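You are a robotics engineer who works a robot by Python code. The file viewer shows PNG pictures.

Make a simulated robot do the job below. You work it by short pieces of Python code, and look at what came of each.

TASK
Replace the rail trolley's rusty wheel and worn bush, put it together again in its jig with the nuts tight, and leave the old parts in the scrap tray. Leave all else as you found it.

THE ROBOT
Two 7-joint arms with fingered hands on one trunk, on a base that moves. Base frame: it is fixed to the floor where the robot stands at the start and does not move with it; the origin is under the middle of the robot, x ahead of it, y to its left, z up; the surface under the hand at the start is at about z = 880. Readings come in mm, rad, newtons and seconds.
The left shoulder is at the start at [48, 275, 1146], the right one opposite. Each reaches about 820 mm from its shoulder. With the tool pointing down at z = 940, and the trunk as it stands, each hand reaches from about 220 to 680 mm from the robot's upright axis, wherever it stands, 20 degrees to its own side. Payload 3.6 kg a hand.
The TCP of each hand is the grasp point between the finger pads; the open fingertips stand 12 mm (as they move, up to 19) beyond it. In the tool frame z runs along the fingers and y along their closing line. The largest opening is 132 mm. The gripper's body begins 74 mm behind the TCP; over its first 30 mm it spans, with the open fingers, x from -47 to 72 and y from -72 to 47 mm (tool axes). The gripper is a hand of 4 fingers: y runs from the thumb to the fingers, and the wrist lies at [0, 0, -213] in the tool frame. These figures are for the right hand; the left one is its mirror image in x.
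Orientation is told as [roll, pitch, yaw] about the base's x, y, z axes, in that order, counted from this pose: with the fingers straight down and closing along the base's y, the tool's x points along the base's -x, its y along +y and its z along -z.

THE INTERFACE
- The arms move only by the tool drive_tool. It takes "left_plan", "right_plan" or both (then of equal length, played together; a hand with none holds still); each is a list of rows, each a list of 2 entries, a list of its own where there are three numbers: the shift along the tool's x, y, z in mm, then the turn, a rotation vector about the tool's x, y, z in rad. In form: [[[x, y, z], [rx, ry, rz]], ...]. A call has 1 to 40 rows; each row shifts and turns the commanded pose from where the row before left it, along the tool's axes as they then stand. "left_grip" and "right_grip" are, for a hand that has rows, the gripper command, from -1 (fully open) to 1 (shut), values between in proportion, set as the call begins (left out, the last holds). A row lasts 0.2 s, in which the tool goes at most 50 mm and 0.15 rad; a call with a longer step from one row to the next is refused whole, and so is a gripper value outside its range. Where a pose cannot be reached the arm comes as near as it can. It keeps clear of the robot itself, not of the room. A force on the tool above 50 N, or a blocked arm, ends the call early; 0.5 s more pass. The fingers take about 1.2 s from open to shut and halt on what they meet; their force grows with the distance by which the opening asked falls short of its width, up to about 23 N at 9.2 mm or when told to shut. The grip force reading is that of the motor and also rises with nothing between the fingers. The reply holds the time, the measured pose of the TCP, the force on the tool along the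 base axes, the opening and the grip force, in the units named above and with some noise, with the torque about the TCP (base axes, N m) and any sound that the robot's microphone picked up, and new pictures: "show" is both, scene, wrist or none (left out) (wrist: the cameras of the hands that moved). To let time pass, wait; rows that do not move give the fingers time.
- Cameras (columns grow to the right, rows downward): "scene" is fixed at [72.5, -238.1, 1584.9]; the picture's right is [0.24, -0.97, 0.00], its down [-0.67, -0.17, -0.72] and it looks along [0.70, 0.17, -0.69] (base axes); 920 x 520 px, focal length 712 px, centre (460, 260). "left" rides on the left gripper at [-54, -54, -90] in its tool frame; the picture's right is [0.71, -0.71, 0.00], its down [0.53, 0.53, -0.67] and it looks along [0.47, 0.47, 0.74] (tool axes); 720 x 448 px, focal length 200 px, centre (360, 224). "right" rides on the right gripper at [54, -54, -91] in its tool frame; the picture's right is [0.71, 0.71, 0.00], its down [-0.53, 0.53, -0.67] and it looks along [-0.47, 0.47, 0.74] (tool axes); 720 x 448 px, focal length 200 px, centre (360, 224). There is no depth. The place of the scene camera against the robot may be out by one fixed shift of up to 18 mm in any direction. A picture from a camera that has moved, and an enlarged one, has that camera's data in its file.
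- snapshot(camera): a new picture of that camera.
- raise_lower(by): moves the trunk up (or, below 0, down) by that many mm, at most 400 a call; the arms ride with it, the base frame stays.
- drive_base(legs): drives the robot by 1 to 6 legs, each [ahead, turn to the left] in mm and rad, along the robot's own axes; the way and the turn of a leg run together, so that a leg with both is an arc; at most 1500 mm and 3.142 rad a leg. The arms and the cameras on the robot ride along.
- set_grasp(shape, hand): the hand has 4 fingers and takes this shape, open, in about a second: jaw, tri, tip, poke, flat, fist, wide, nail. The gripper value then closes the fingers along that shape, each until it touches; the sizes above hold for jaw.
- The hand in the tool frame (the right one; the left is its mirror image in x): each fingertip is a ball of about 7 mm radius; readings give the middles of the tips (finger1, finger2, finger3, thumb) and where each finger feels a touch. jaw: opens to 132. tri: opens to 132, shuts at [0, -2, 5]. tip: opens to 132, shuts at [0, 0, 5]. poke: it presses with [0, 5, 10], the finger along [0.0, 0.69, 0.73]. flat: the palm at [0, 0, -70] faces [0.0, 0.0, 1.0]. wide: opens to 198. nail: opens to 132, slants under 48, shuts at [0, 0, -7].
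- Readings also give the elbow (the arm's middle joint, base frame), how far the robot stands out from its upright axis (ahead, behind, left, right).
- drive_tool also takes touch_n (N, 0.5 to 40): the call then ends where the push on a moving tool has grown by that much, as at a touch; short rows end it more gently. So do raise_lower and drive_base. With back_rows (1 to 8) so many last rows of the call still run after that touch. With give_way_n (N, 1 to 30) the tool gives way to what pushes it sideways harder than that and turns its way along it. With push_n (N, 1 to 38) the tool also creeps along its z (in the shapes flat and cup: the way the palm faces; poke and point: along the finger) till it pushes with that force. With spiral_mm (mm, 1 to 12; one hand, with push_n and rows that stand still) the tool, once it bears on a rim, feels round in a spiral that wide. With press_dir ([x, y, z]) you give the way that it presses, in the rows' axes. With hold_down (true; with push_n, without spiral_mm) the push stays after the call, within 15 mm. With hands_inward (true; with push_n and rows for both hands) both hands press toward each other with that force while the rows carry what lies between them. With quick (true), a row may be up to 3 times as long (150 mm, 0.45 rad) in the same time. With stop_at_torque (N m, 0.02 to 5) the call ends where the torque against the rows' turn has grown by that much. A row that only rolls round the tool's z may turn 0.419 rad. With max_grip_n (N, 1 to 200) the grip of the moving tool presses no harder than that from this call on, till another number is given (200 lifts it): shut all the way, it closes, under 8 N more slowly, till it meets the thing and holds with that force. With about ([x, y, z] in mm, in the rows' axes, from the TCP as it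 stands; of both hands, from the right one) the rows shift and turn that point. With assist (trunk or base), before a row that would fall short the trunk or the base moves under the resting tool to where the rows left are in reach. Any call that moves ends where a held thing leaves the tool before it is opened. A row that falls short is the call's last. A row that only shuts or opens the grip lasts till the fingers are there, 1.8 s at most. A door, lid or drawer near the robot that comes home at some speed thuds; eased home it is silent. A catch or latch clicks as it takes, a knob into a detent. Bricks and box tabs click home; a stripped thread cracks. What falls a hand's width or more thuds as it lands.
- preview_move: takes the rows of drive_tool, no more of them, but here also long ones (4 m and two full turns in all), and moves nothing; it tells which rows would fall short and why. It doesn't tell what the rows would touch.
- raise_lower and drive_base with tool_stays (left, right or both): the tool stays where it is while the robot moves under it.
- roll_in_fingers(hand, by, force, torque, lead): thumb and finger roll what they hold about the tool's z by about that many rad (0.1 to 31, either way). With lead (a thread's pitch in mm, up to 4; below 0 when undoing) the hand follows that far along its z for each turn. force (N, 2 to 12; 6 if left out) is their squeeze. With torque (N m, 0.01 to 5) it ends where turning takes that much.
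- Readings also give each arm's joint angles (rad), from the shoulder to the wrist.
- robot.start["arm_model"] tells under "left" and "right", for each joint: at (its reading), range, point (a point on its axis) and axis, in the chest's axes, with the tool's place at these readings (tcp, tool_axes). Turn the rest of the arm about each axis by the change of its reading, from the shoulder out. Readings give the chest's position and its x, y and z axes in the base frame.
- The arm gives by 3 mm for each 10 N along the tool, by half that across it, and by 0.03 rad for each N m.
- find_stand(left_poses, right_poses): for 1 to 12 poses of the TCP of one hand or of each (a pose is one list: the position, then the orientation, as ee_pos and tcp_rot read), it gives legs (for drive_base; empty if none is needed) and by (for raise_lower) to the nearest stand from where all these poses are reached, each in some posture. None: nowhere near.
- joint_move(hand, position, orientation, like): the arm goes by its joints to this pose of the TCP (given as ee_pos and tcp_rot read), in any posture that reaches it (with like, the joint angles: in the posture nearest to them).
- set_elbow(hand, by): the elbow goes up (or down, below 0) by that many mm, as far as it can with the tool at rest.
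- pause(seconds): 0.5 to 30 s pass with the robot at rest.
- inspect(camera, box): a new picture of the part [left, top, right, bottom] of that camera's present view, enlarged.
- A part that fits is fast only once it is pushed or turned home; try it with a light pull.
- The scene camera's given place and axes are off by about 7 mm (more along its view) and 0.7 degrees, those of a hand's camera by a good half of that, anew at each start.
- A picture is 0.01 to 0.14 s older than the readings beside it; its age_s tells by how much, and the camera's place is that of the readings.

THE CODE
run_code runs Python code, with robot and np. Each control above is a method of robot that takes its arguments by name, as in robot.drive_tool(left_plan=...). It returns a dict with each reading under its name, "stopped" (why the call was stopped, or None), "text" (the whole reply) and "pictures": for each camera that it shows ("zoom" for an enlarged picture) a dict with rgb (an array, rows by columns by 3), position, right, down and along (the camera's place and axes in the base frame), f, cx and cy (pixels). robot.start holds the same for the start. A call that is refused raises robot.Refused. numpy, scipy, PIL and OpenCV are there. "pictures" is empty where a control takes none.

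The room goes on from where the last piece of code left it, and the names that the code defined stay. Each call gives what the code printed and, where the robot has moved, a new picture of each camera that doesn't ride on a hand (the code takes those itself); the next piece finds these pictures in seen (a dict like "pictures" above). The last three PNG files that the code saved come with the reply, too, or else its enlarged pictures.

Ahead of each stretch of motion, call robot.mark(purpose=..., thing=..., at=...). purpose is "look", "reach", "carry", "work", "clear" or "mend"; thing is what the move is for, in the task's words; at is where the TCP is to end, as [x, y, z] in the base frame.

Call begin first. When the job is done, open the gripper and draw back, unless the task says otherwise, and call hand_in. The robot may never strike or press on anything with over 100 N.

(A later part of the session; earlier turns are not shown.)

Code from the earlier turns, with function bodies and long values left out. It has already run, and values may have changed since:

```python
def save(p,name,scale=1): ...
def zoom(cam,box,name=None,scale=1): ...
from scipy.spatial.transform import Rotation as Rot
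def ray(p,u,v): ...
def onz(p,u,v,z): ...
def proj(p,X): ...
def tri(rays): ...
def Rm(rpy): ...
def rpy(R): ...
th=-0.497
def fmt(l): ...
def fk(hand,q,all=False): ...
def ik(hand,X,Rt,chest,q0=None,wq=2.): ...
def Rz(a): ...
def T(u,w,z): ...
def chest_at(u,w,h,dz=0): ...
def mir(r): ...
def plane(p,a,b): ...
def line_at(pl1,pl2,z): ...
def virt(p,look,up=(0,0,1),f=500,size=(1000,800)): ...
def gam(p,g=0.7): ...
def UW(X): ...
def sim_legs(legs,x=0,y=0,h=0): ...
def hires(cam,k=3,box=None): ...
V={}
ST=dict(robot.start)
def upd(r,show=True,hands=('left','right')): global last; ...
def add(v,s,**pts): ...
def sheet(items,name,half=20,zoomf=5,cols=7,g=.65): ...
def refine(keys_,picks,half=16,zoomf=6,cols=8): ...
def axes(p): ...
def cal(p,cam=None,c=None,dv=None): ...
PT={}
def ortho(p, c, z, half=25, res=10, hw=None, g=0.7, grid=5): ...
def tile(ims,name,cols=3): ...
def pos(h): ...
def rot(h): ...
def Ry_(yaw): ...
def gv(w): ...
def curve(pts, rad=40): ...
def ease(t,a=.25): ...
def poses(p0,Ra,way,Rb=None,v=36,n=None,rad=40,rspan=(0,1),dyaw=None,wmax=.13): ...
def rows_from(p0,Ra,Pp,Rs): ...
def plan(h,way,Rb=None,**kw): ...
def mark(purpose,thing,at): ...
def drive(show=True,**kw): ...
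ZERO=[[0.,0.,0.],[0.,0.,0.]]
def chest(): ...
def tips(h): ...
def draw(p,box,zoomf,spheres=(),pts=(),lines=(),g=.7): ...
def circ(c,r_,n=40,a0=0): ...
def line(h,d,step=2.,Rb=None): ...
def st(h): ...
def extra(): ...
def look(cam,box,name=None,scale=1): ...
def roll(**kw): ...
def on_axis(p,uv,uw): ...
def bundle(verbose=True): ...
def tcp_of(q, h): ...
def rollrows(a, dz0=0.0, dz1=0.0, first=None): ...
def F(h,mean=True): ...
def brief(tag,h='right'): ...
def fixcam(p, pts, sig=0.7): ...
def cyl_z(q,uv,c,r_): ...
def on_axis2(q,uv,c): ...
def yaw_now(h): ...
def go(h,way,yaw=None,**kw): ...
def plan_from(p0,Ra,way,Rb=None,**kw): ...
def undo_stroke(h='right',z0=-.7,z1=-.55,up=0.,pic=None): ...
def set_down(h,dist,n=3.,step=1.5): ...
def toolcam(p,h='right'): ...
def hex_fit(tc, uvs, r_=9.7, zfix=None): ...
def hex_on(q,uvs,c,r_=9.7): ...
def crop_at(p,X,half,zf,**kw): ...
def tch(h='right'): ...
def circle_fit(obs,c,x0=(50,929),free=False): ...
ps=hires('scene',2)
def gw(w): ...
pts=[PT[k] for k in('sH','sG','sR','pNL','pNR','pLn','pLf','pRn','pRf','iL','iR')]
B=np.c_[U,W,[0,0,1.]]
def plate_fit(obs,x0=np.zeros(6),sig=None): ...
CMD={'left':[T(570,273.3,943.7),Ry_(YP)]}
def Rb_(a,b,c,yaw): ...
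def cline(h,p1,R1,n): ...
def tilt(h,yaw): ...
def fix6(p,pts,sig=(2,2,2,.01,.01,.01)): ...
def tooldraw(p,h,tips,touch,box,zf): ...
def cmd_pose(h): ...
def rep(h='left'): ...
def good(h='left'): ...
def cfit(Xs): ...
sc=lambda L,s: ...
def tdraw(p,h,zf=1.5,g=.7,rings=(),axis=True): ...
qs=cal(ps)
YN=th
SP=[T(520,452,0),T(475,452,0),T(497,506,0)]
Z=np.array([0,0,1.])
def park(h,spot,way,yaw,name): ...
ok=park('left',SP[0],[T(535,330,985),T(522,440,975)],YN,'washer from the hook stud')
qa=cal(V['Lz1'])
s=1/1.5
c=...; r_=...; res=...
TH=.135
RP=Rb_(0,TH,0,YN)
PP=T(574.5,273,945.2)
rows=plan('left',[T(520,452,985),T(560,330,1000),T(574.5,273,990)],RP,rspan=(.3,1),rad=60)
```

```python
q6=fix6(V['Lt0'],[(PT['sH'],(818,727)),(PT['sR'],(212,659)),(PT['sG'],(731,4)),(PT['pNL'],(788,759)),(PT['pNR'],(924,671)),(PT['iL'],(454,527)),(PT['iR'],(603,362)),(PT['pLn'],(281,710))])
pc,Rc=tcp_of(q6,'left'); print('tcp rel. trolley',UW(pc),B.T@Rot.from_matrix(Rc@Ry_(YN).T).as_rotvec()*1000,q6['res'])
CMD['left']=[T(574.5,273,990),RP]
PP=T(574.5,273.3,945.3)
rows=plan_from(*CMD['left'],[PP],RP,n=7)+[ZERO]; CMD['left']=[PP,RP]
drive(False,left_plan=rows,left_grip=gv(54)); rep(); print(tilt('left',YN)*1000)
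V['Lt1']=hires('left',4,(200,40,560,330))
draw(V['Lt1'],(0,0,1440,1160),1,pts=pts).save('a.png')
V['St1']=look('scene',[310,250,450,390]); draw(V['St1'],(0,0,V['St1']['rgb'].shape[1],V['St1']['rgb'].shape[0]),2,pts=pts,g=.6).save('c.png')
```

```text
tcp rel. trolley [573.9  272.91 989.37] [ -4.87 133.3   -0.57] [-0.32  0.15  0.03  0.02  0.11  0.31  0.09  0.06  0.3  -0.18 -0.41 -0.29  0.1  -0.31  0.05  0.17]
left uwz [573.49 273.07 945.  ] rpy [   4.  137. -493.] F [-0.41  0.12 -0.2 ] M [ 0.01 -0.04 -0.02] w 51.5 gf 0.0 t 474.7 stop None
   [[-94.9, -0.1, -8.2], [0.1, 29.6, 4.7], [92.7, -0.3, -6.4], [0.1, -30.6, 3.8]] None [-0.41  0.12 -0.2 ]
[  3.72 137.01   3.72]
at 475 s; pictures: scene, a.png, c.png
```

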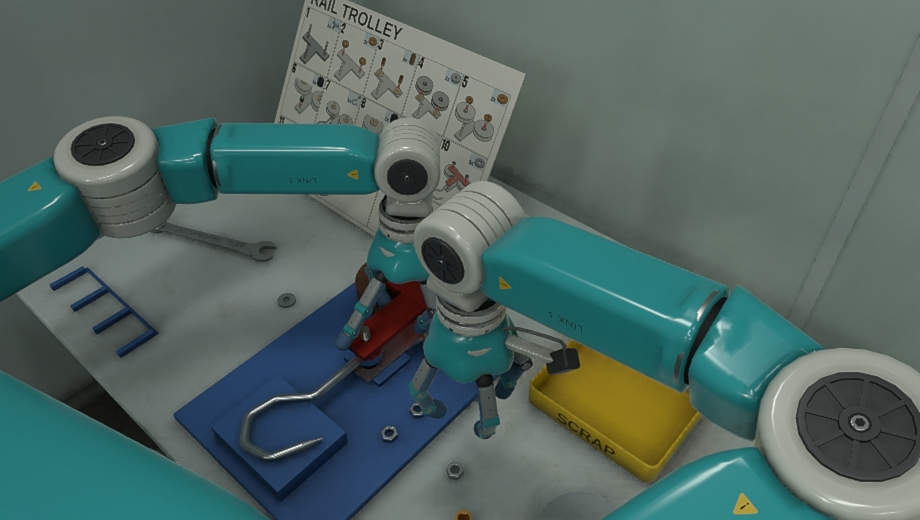

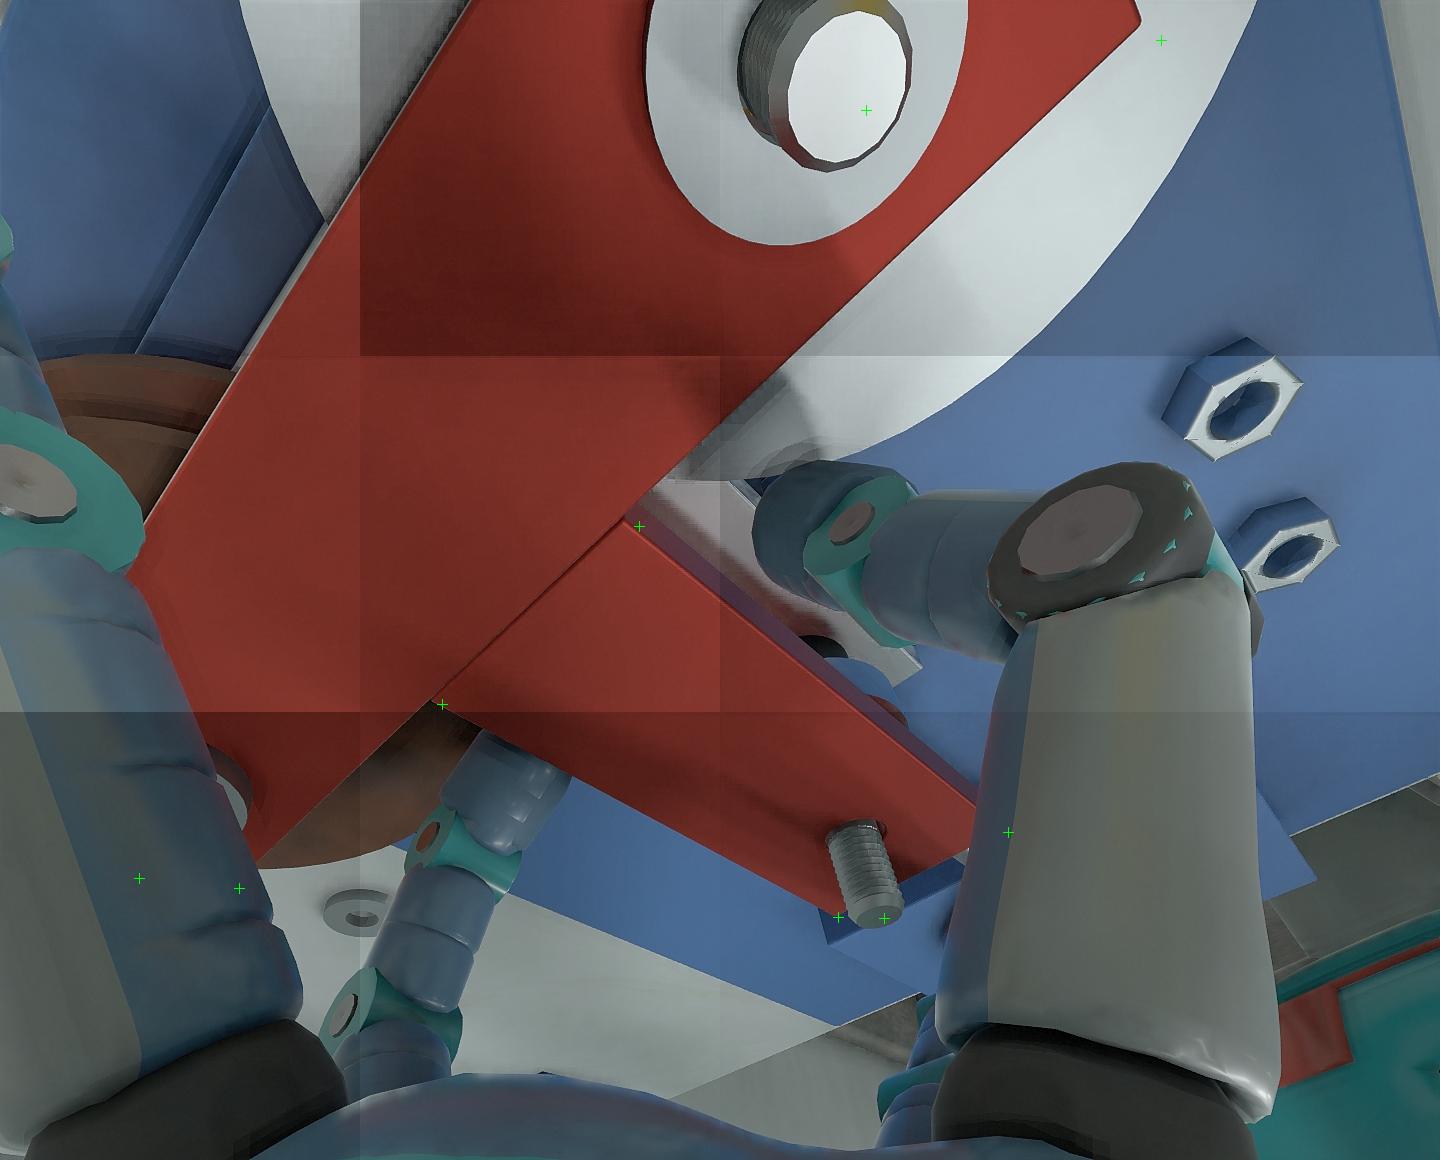

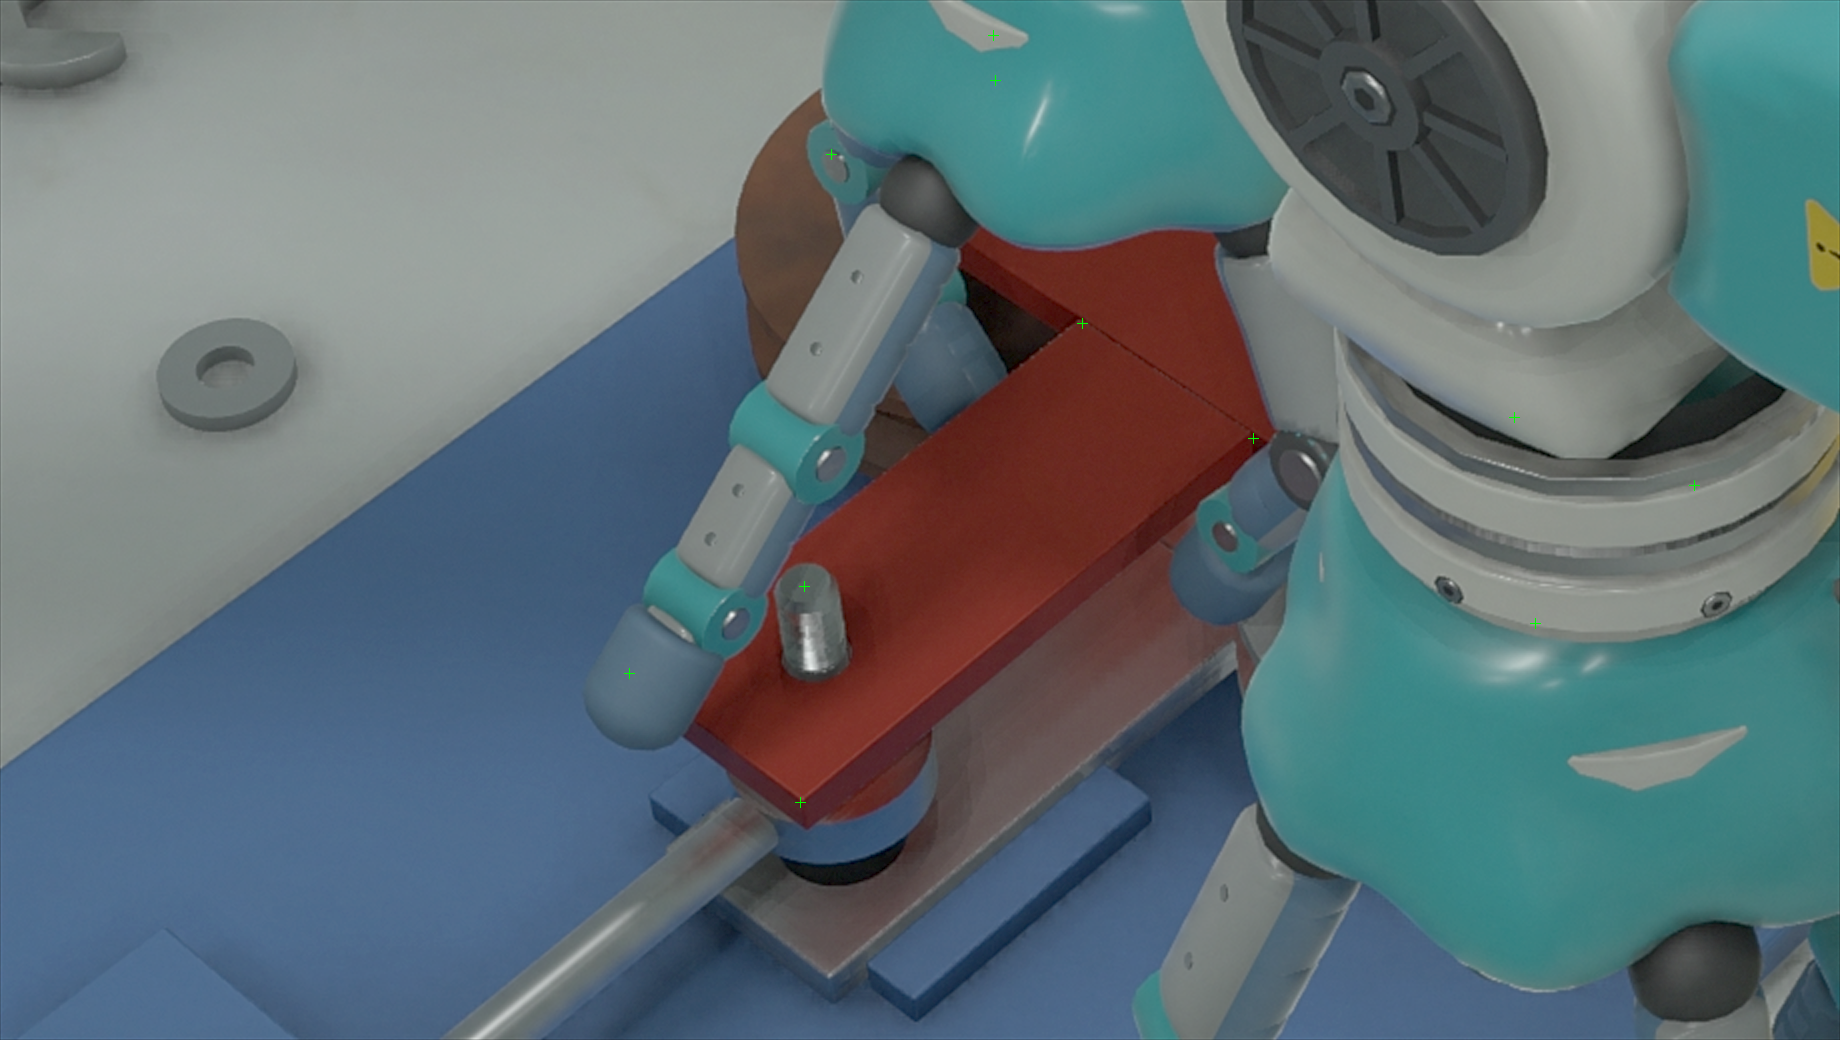

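```python
q6=fix6(V['Lt1'],[(PT['sH'],(880,915)),(PT['sG'],(847,86)),(PT['pNL'],(834,913)),(PT['iL'],(432,700)),(PT['iR'],(623,521)),(PT['pRn'],(1141,22))])
pc,Rc=tcp_of(q6,'left'); print('tcp rel. trolley',UW(pc),B.T@Rot.from_matrix(Rc@Ry_(YN).T).as_rotvec()*1000,q6['res'])
```

```text
tcp rel. trolley [574.02 272.75 944.62] [ -6.26 140.88  -3.11] [-0.16 -0.3  -0.25  0.24 -0.02  0.27 -0.11  0.26  0.41 -0.35  0.14 -0.12]
at 475 s; pictures: none, as the robot has not moved
```

```python
drive(False,left_plan=[ZERO]*2,left_grip=1.,max_grip_n=7); rep()
if len(tch('left'))>=2:
    drive(False,left_plan=[ZERO]*5,left_grip=1.,max_grip_n=18); rep()
V['Lt2']=hires('left',4,(200,40,560,330))
tooldraw(V['Lt2'],'left',ST['left_fingertips'],last.get('left_touch') or [],(0,0,1440,1160),1).save('a.png')
V['St2']=look('scene',[310,250,450,390]); draw(V['St2'],(0,0,V['St2']['rgb'].shape[1],V['St2']['rgb'].shape[0]),2,pts=pts,g=.6).save('c.png')
```

```text
left uwz [573.45 272.71 945.5 ] rpy [   4.  137. -493.] F [-0.58 -0.2   2.1 ] M [-0.    0.01 -0.02] w 31.6 gf 7.2 t 476.2 stop None
   [[-90.0, -0.2, -4.3], [0.7, 24.0, 6.2], [88.8, 0.3, -4.4], [-1.1, -20.1, 5.2]] [None, [0.1, 21.8, 4.5], None, [0.2, -17.8, 4.7]] [0.29 0.08 0.93]
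left uwz [575.21 272.41 954.  ] rpy [  -5.  129. -494.] F [-0.5  0.3  0. ] M [ 0.01 -0.03  0.  ] w 13.1 gf 18.2 t 477.4 stop stopped in row 4 (left hand): the force on the tool passed its limit at 72 N (the readings are from after the stop); the commanded pose is now the measured one
   [[-79.2, -0.5, 3.3], [-0.4, 3.1, -3.0], [80.2, 0.2, 1.9], [0.2, -4.3, -1.4]] None [0.28 0.32 5.96]
at 478 s; hardest force stop 72 N; pictures: scene, a.png, c.png
```

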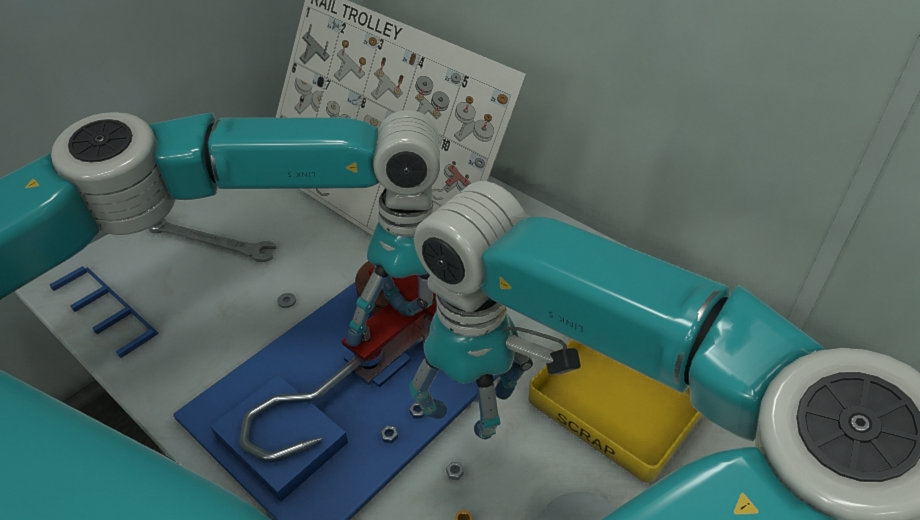

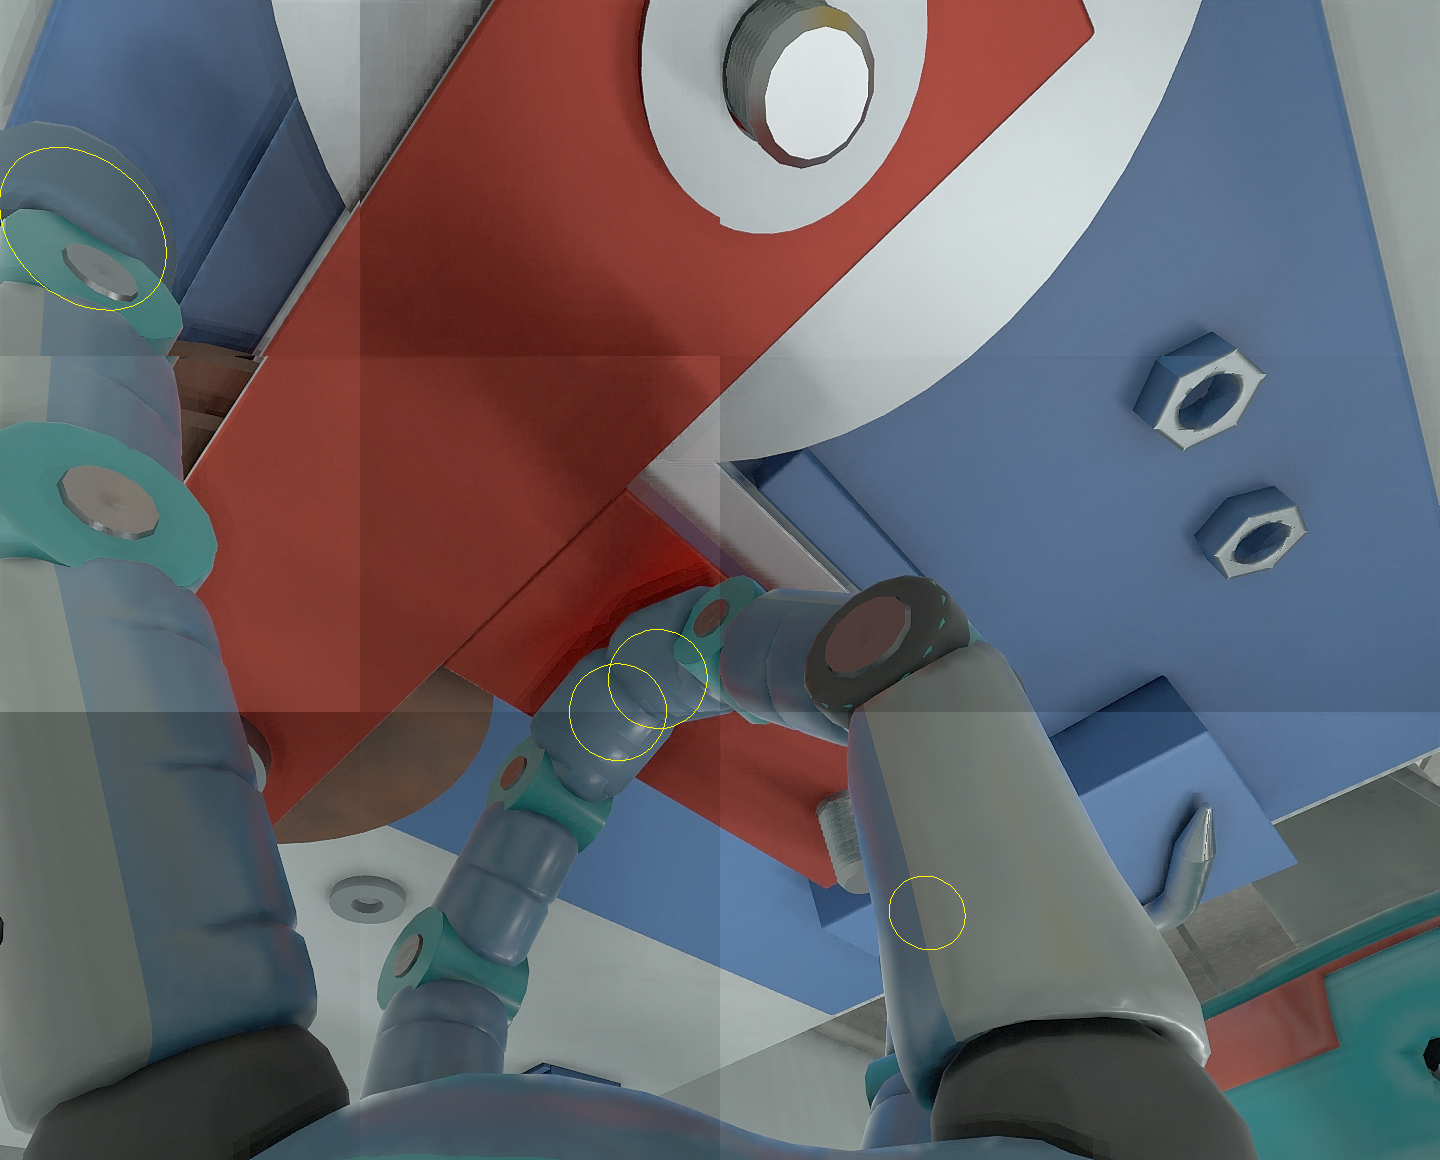

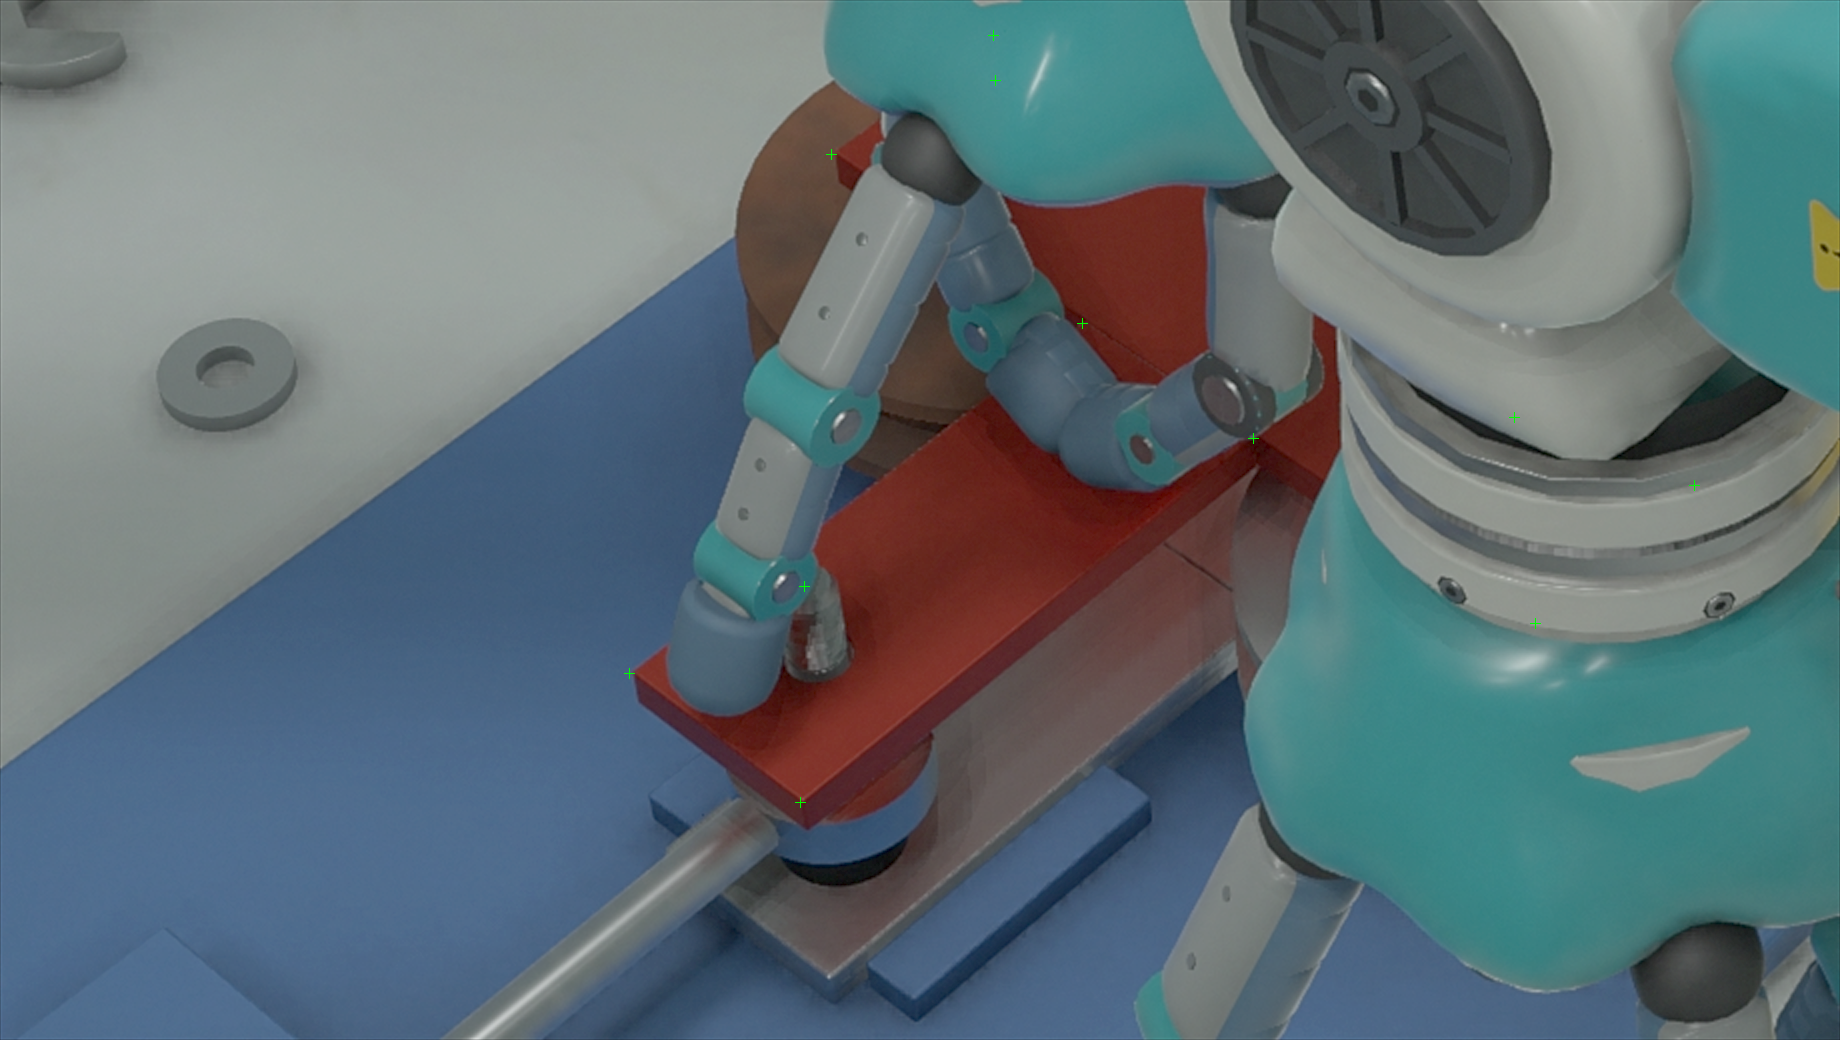

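```python
TH=.165; RP=Rb_(0,TH,0,YN)
PP=T(575,273.3,944.2)
mark('mend','red side plate of the trolley',PP)
drive(False,left_plan=[[[0,0,-4],[0,0,0]],[[0,0,-2],[0,0,0]],ZERO,ZERO],left_grip=gv(54),max_grip_n=7); rep()
pc,Rc=cmd_pose('left'); print('cmd',UW(pc),B.T@Rot.from_matrix(Rc@Ry_(YN).T).as_rotvec()*1000,tilt('left',YN)*1000)
if ST['left_grip_width']>48:
    drive(False,left_plan=plan('left',[PP],RP,n=5)+[ZERO]); CMD['left']=[PP,RP]; rep(); print(tilt('left',YN)*1000)
V['Lt3']=hires('left',4,(200,40,560,330))
draw(V['Lt3'],(0,0,1440,1160),1,pts=pts).save('a.png')
```

```text
left uwz [576.82 271.12 961.  ] rpy [  -3.  129. -496.] F [-0.21  0.8   0.3 ] M [ 0.   -0.01  0.  ] w 56.1 gf 0.0 t 478.9 stop None
   [[-92.9, 0.3, -5.8], [-0.4, 33.8, 4.2], [96.8, 0.6, -8.5], [0.7, -34.3, 4.6]] None [-0.29 -0.25 -0.18]
cmd [576.72 272.16 961.  ] [ -0.38 133.67   8.44] [ -3.06 129.     1.19]
left uwz [574.46 274.85 943.9 ] rpy [   2.  165. -493.] F [-0.74  0.74  0.  ] M [ 0.04  0.02 -0.01] w 56.1 gf 0.1 t 480.4 stop None
   [[-92.9, 0.3, -5.8], [-0.4, 33.8, 4.2], [96.8, 0.6, -8.5], [0.7, -34.3, 4.6]] None [-0.74  0.74  0.  ]
[  1.67 165.     3.83]
at 480 s; pictures: scene, a.png
```

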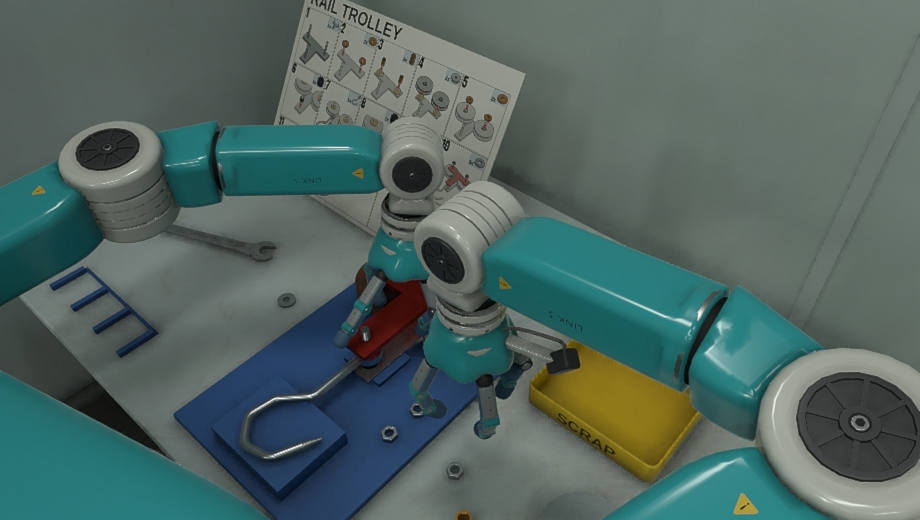

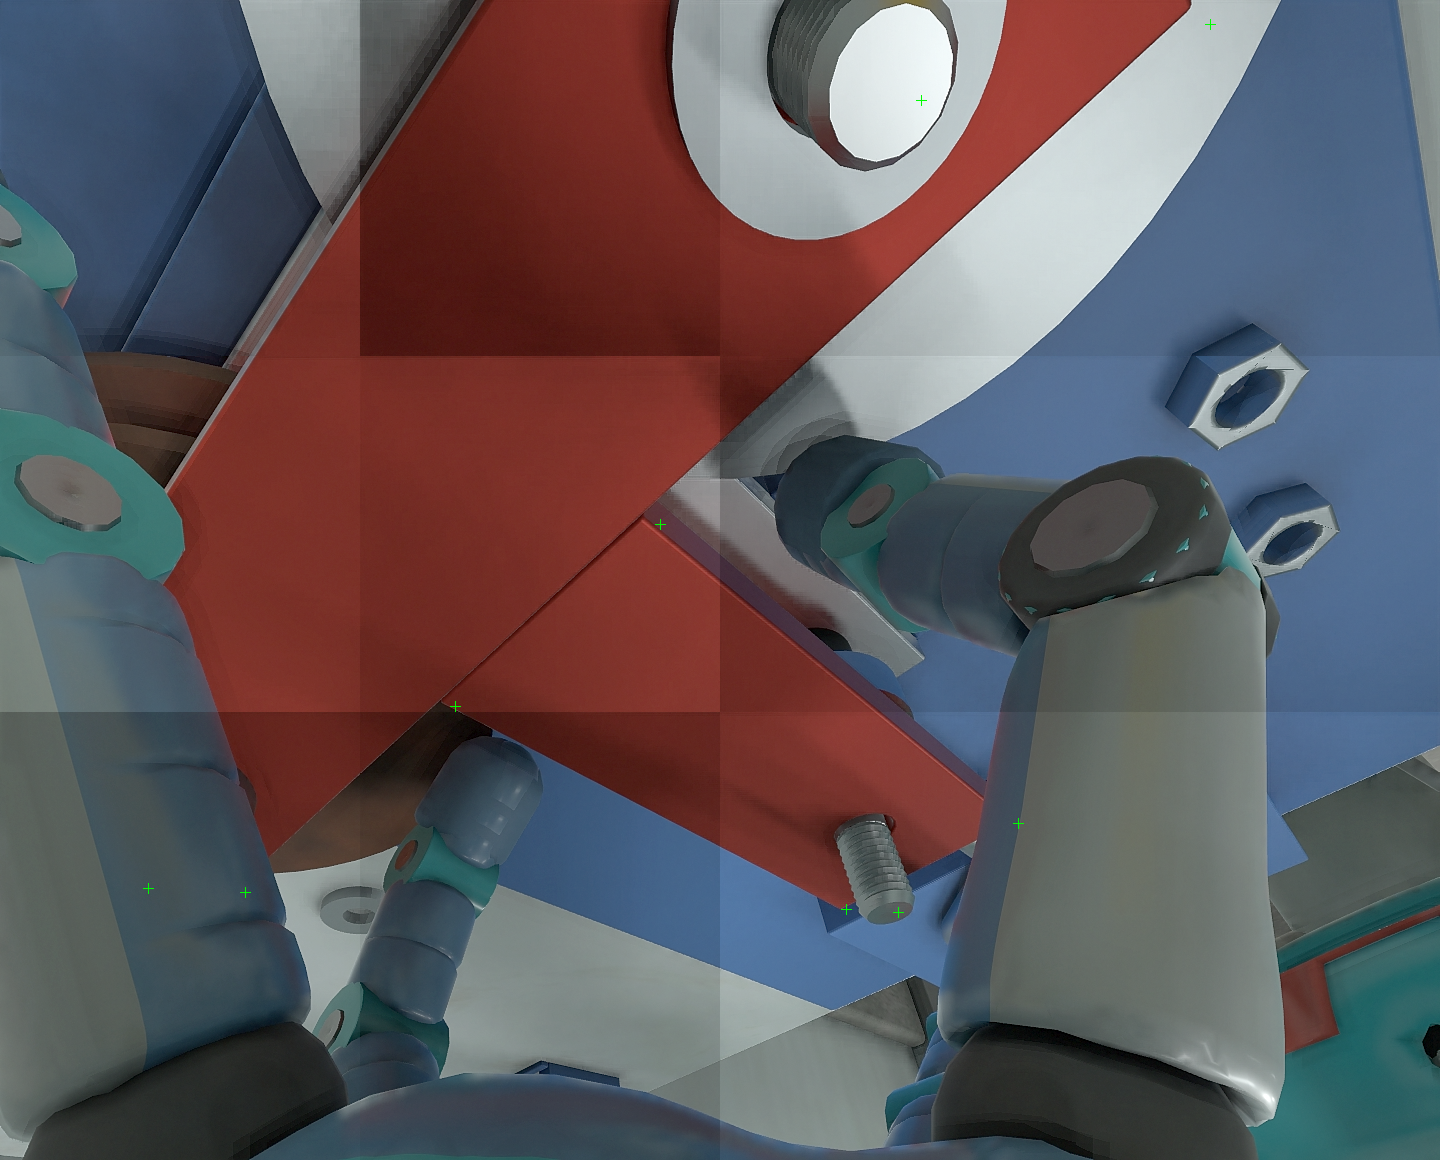

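```python
q6=fix6(V['Lt3'],[(PT['sH'],(890,910)),(PT['sG'],(892,82)),(PT['pNL'],(844,906)),(PT['iL'],(441,701)),(PT['iR'],(642,519)),(PT['pRn'],(1191,6))])
pc,Rc=tcp_of(q6,'left'); print('tcp rel. trolley',UW(pc),B.T@Rot.from_matrix(Rc@Ry_(YN).T).as_rotvec()*1000,q6['res'])
mark('reach','red side plate of the trolley',PP)
drive(False,left_plan=[ZERO]*2,left_grip=gv(26),max_grip_n=6); rep()
drive(False,left_plan=[ZERO]*4); rep()
V['Lt4']=hires('left',4,(200,40,560,330))
tooldraw(V['Lt4'],'left',ST['left_fingertips'],last.get('left_touch') or [],(0,0,1440,1160),1).save('a.png')
V['St4']=look('scene',[310,250,450,390]); draw(V['St4'],(0,0,V['St4']['rgb'].shape[1],V['St4']['rgb'].shape[0]),2,pts=pts,g=.6).save('c.png')
```

```text
tcp rel. trolley [574.41 274.95 943.35] [  8.91 164.82  -2.22] [ 0.19 -0.11 -0.22  0.07 -0.38  0.12  0.17  0.17  0.19 -0.12  0.08 -0.09]
left uwz [575.35 274.88 948.  ] rpy [   0.  163. -493.] F [ 1.83 -1.06 17.3 ] M [-0.08  0.02  0.06] w 37.6 gf 6.3 t 481.7 stop None
   [[-86.2, -0.2, -1.5], [-0.6, 21.4, 3.5], [86.3, -0.1, -1.9], [0.8, -23.3, 4.5]] None [ 0.73 -0.67  5.02]
left uwz [574.74 274.32 948.  ] rpy [   2.  163. -493.] F [-0.05 -1.17  5.  ] M [ 0.05 -0.04  0.02] w 37.5 gf 5.4 t 482.7 stop None
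   [[-79.4, 0.8, 2.1], [-0.6, 21.4, 3.5], [76.2, -0.2, 3.8], [0.8, -23.3, 4.5]] [None, [0.3, 20.8, 2.9], None, [0.3, -19.2, 4.5]] [ 1.23 -0.97 11.  ]
at 483 s; pictures: scene, a.png, c.png
```

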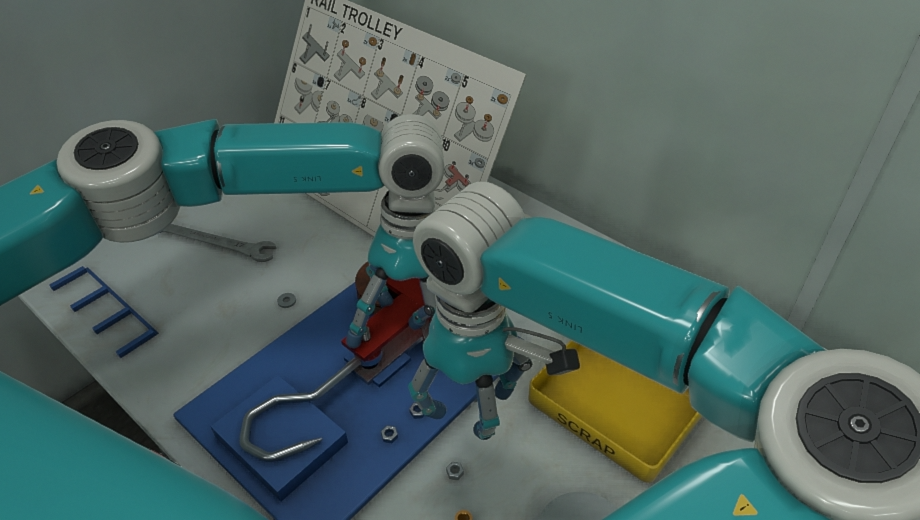

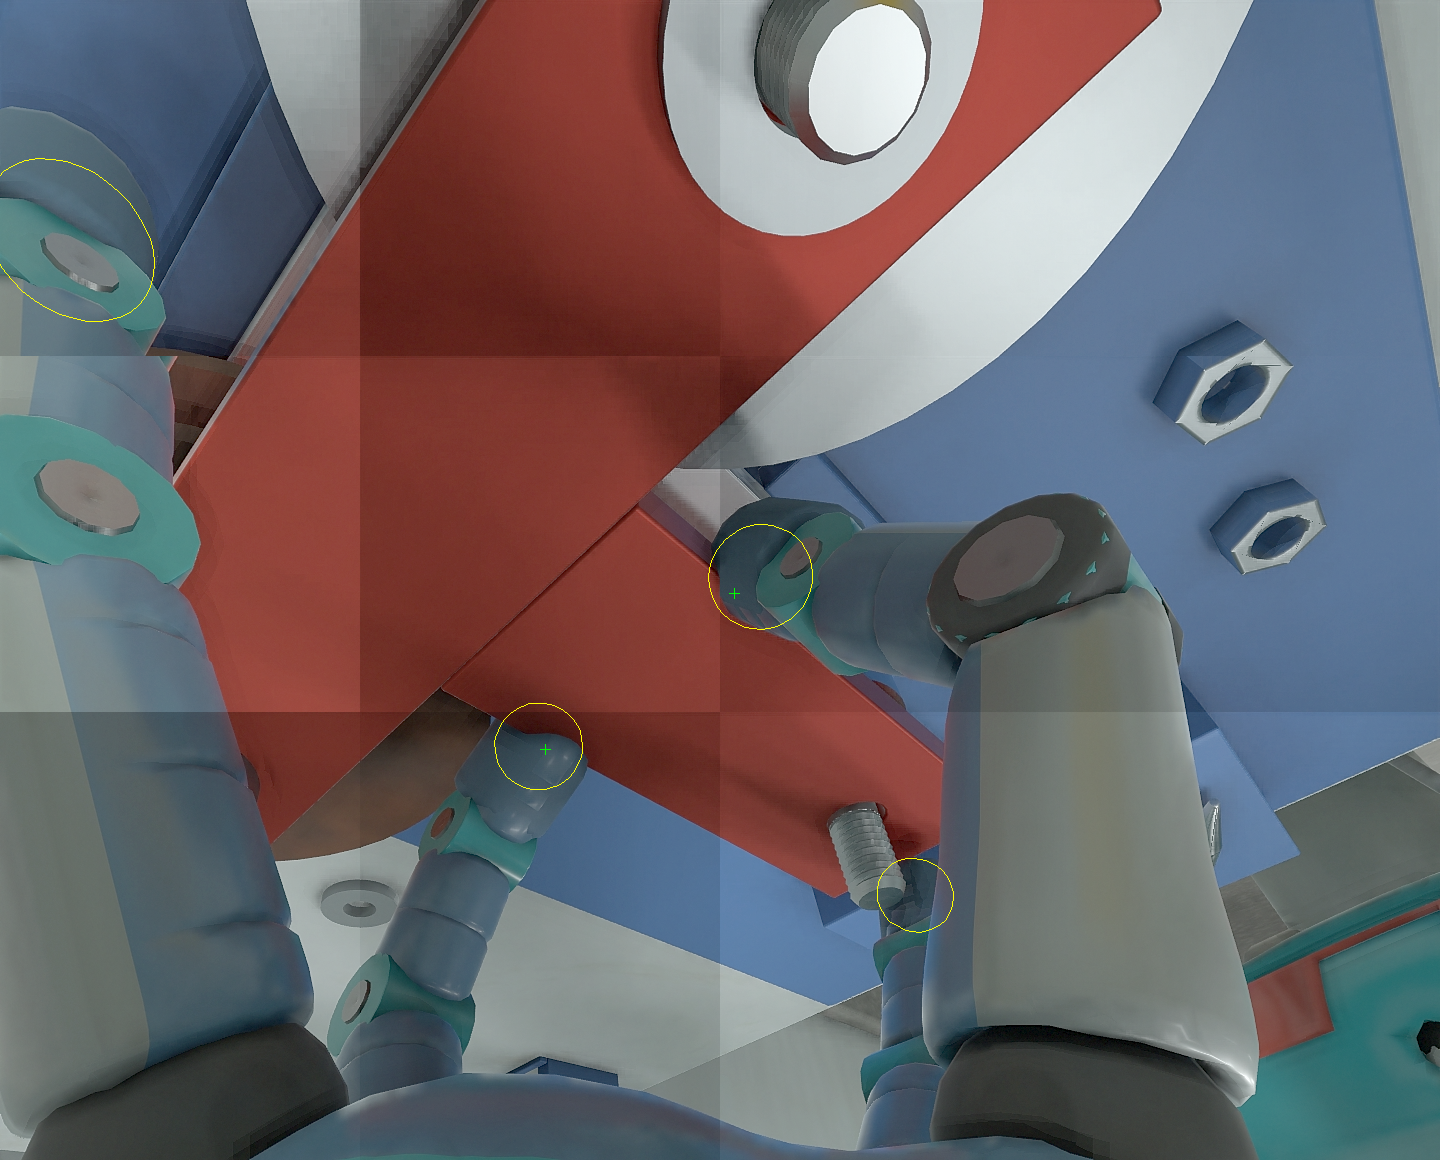

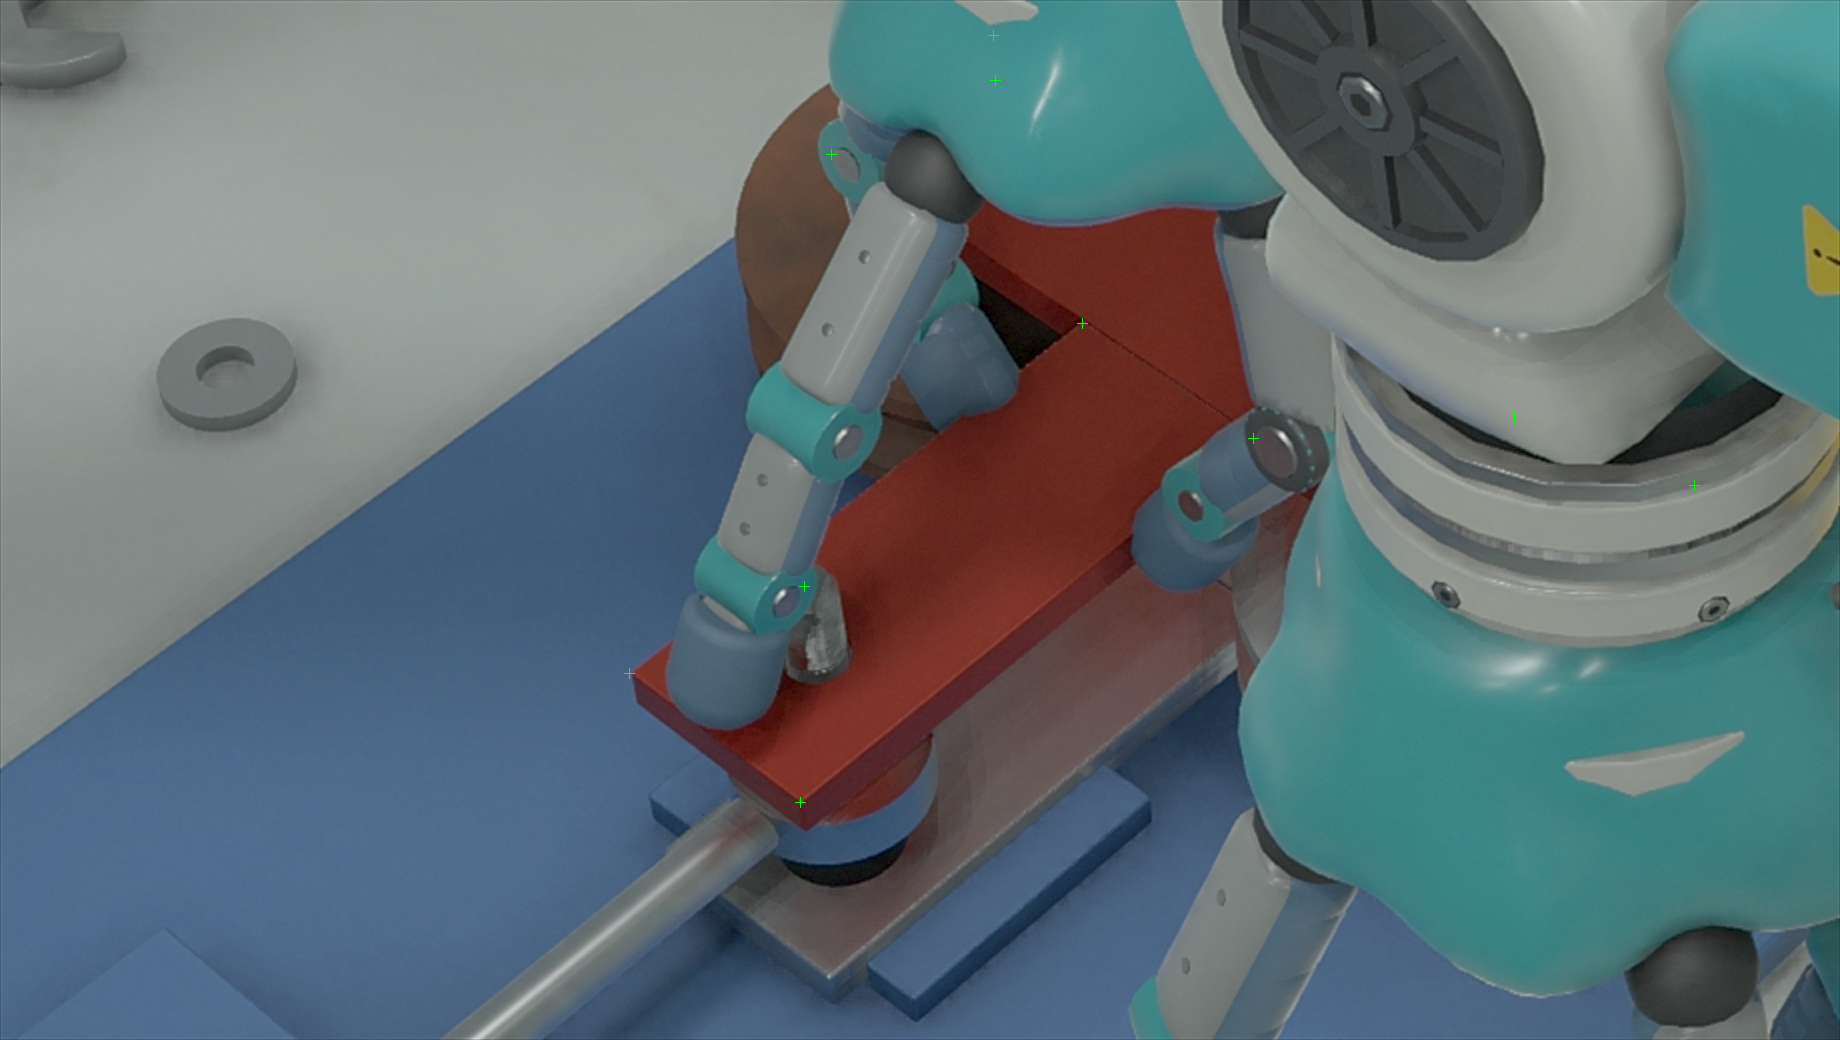

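```python
TH=.24; RP=Rb_(0,TH,0,YN)
PP=T(573,274.3,939.6)
mark('mend','red side plate of the trolley',PP)
drive(False,left_plan=[[[0,0,-4],[0,0,0]],[[0,0,-3],[0,0,0]],ZERO],left_grip=gv(60)); rep()
upd(robot.set_grasp(shape='nail',hand='left'),False); rep()
pc,Rc=cmd_pose('left'); print('cmd',UW(pc),B.T@Rot.from_matrix(Rc@Ry_(YN).T).as_rotvec()*1000,tilt('left',YN)*1000)
p1=T(573,274.3,949)
drive(False,left_plan=plan('left',[p1],RP,n=3)+[ZERO]*3,left_grip=gv(46)); CMD['left']=[p1,RP]; rep(); print(tilt('left',YN)*1000)
V['Ln0']=hires('left',4,(200,40,560,330))
draw(V['Ln0'],(0,0,1440,1160),1,pts=pts).save('a.png')
```

```text
left uwz [576.24 273.65 950.8 ] rpy [   2.  165. -493.] F [-0.03 -0.58 -0.6 ] M [ 0.02 -0.01  0.  ] w 60.5 gf 0.0 t 484.2 stop None
   [[-94.8, -0.2, -9.2], [-0.1, 35.7, 4.4], [97.4, -0.4, -9.8], [-0.4, -37.1, 4.9]] None [-0.03 -0.58 -0.6 ]
left uwz [576.33 273.7  951.1 ] rpy [   2.  165. -493.] F [-0.49 -0.15  0.5 ] M [-0.04 -0.02  0.02] w 126.4 gf 0.0 t 485.1 stop None
   [[-95.5, -0.1, -8.9], [0.2, 71.8, 6.2], [96.0, 0.9, -9.3], [-0.1, -72.4, 6.4]] None [-0.49 -0.15  0.5 ]
cmd [575.93 274.55 951.09] [ -7.3  160.58   6.42] [  1.67 165.     3.83]
left uwz [571.48 274.26 947.6 ] rpy [   1.  240. -501.] F [-0.16 -0.54  0.  ] M [ 0.02 -0.04  0.01] w 53.4 gf 0.0 t 486.8 stop None
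   [[-95.5, -0.1, -8.9], [-0.2, 30.1, -6.4], [96.0, 0.9, -9.3], [-0.3, -33.0, -3.6]] None [ 0.27 -0.32  0.  ]
[  1.48 240.    -4.1 ]
at 487 s; pictures: scene, a.png
```

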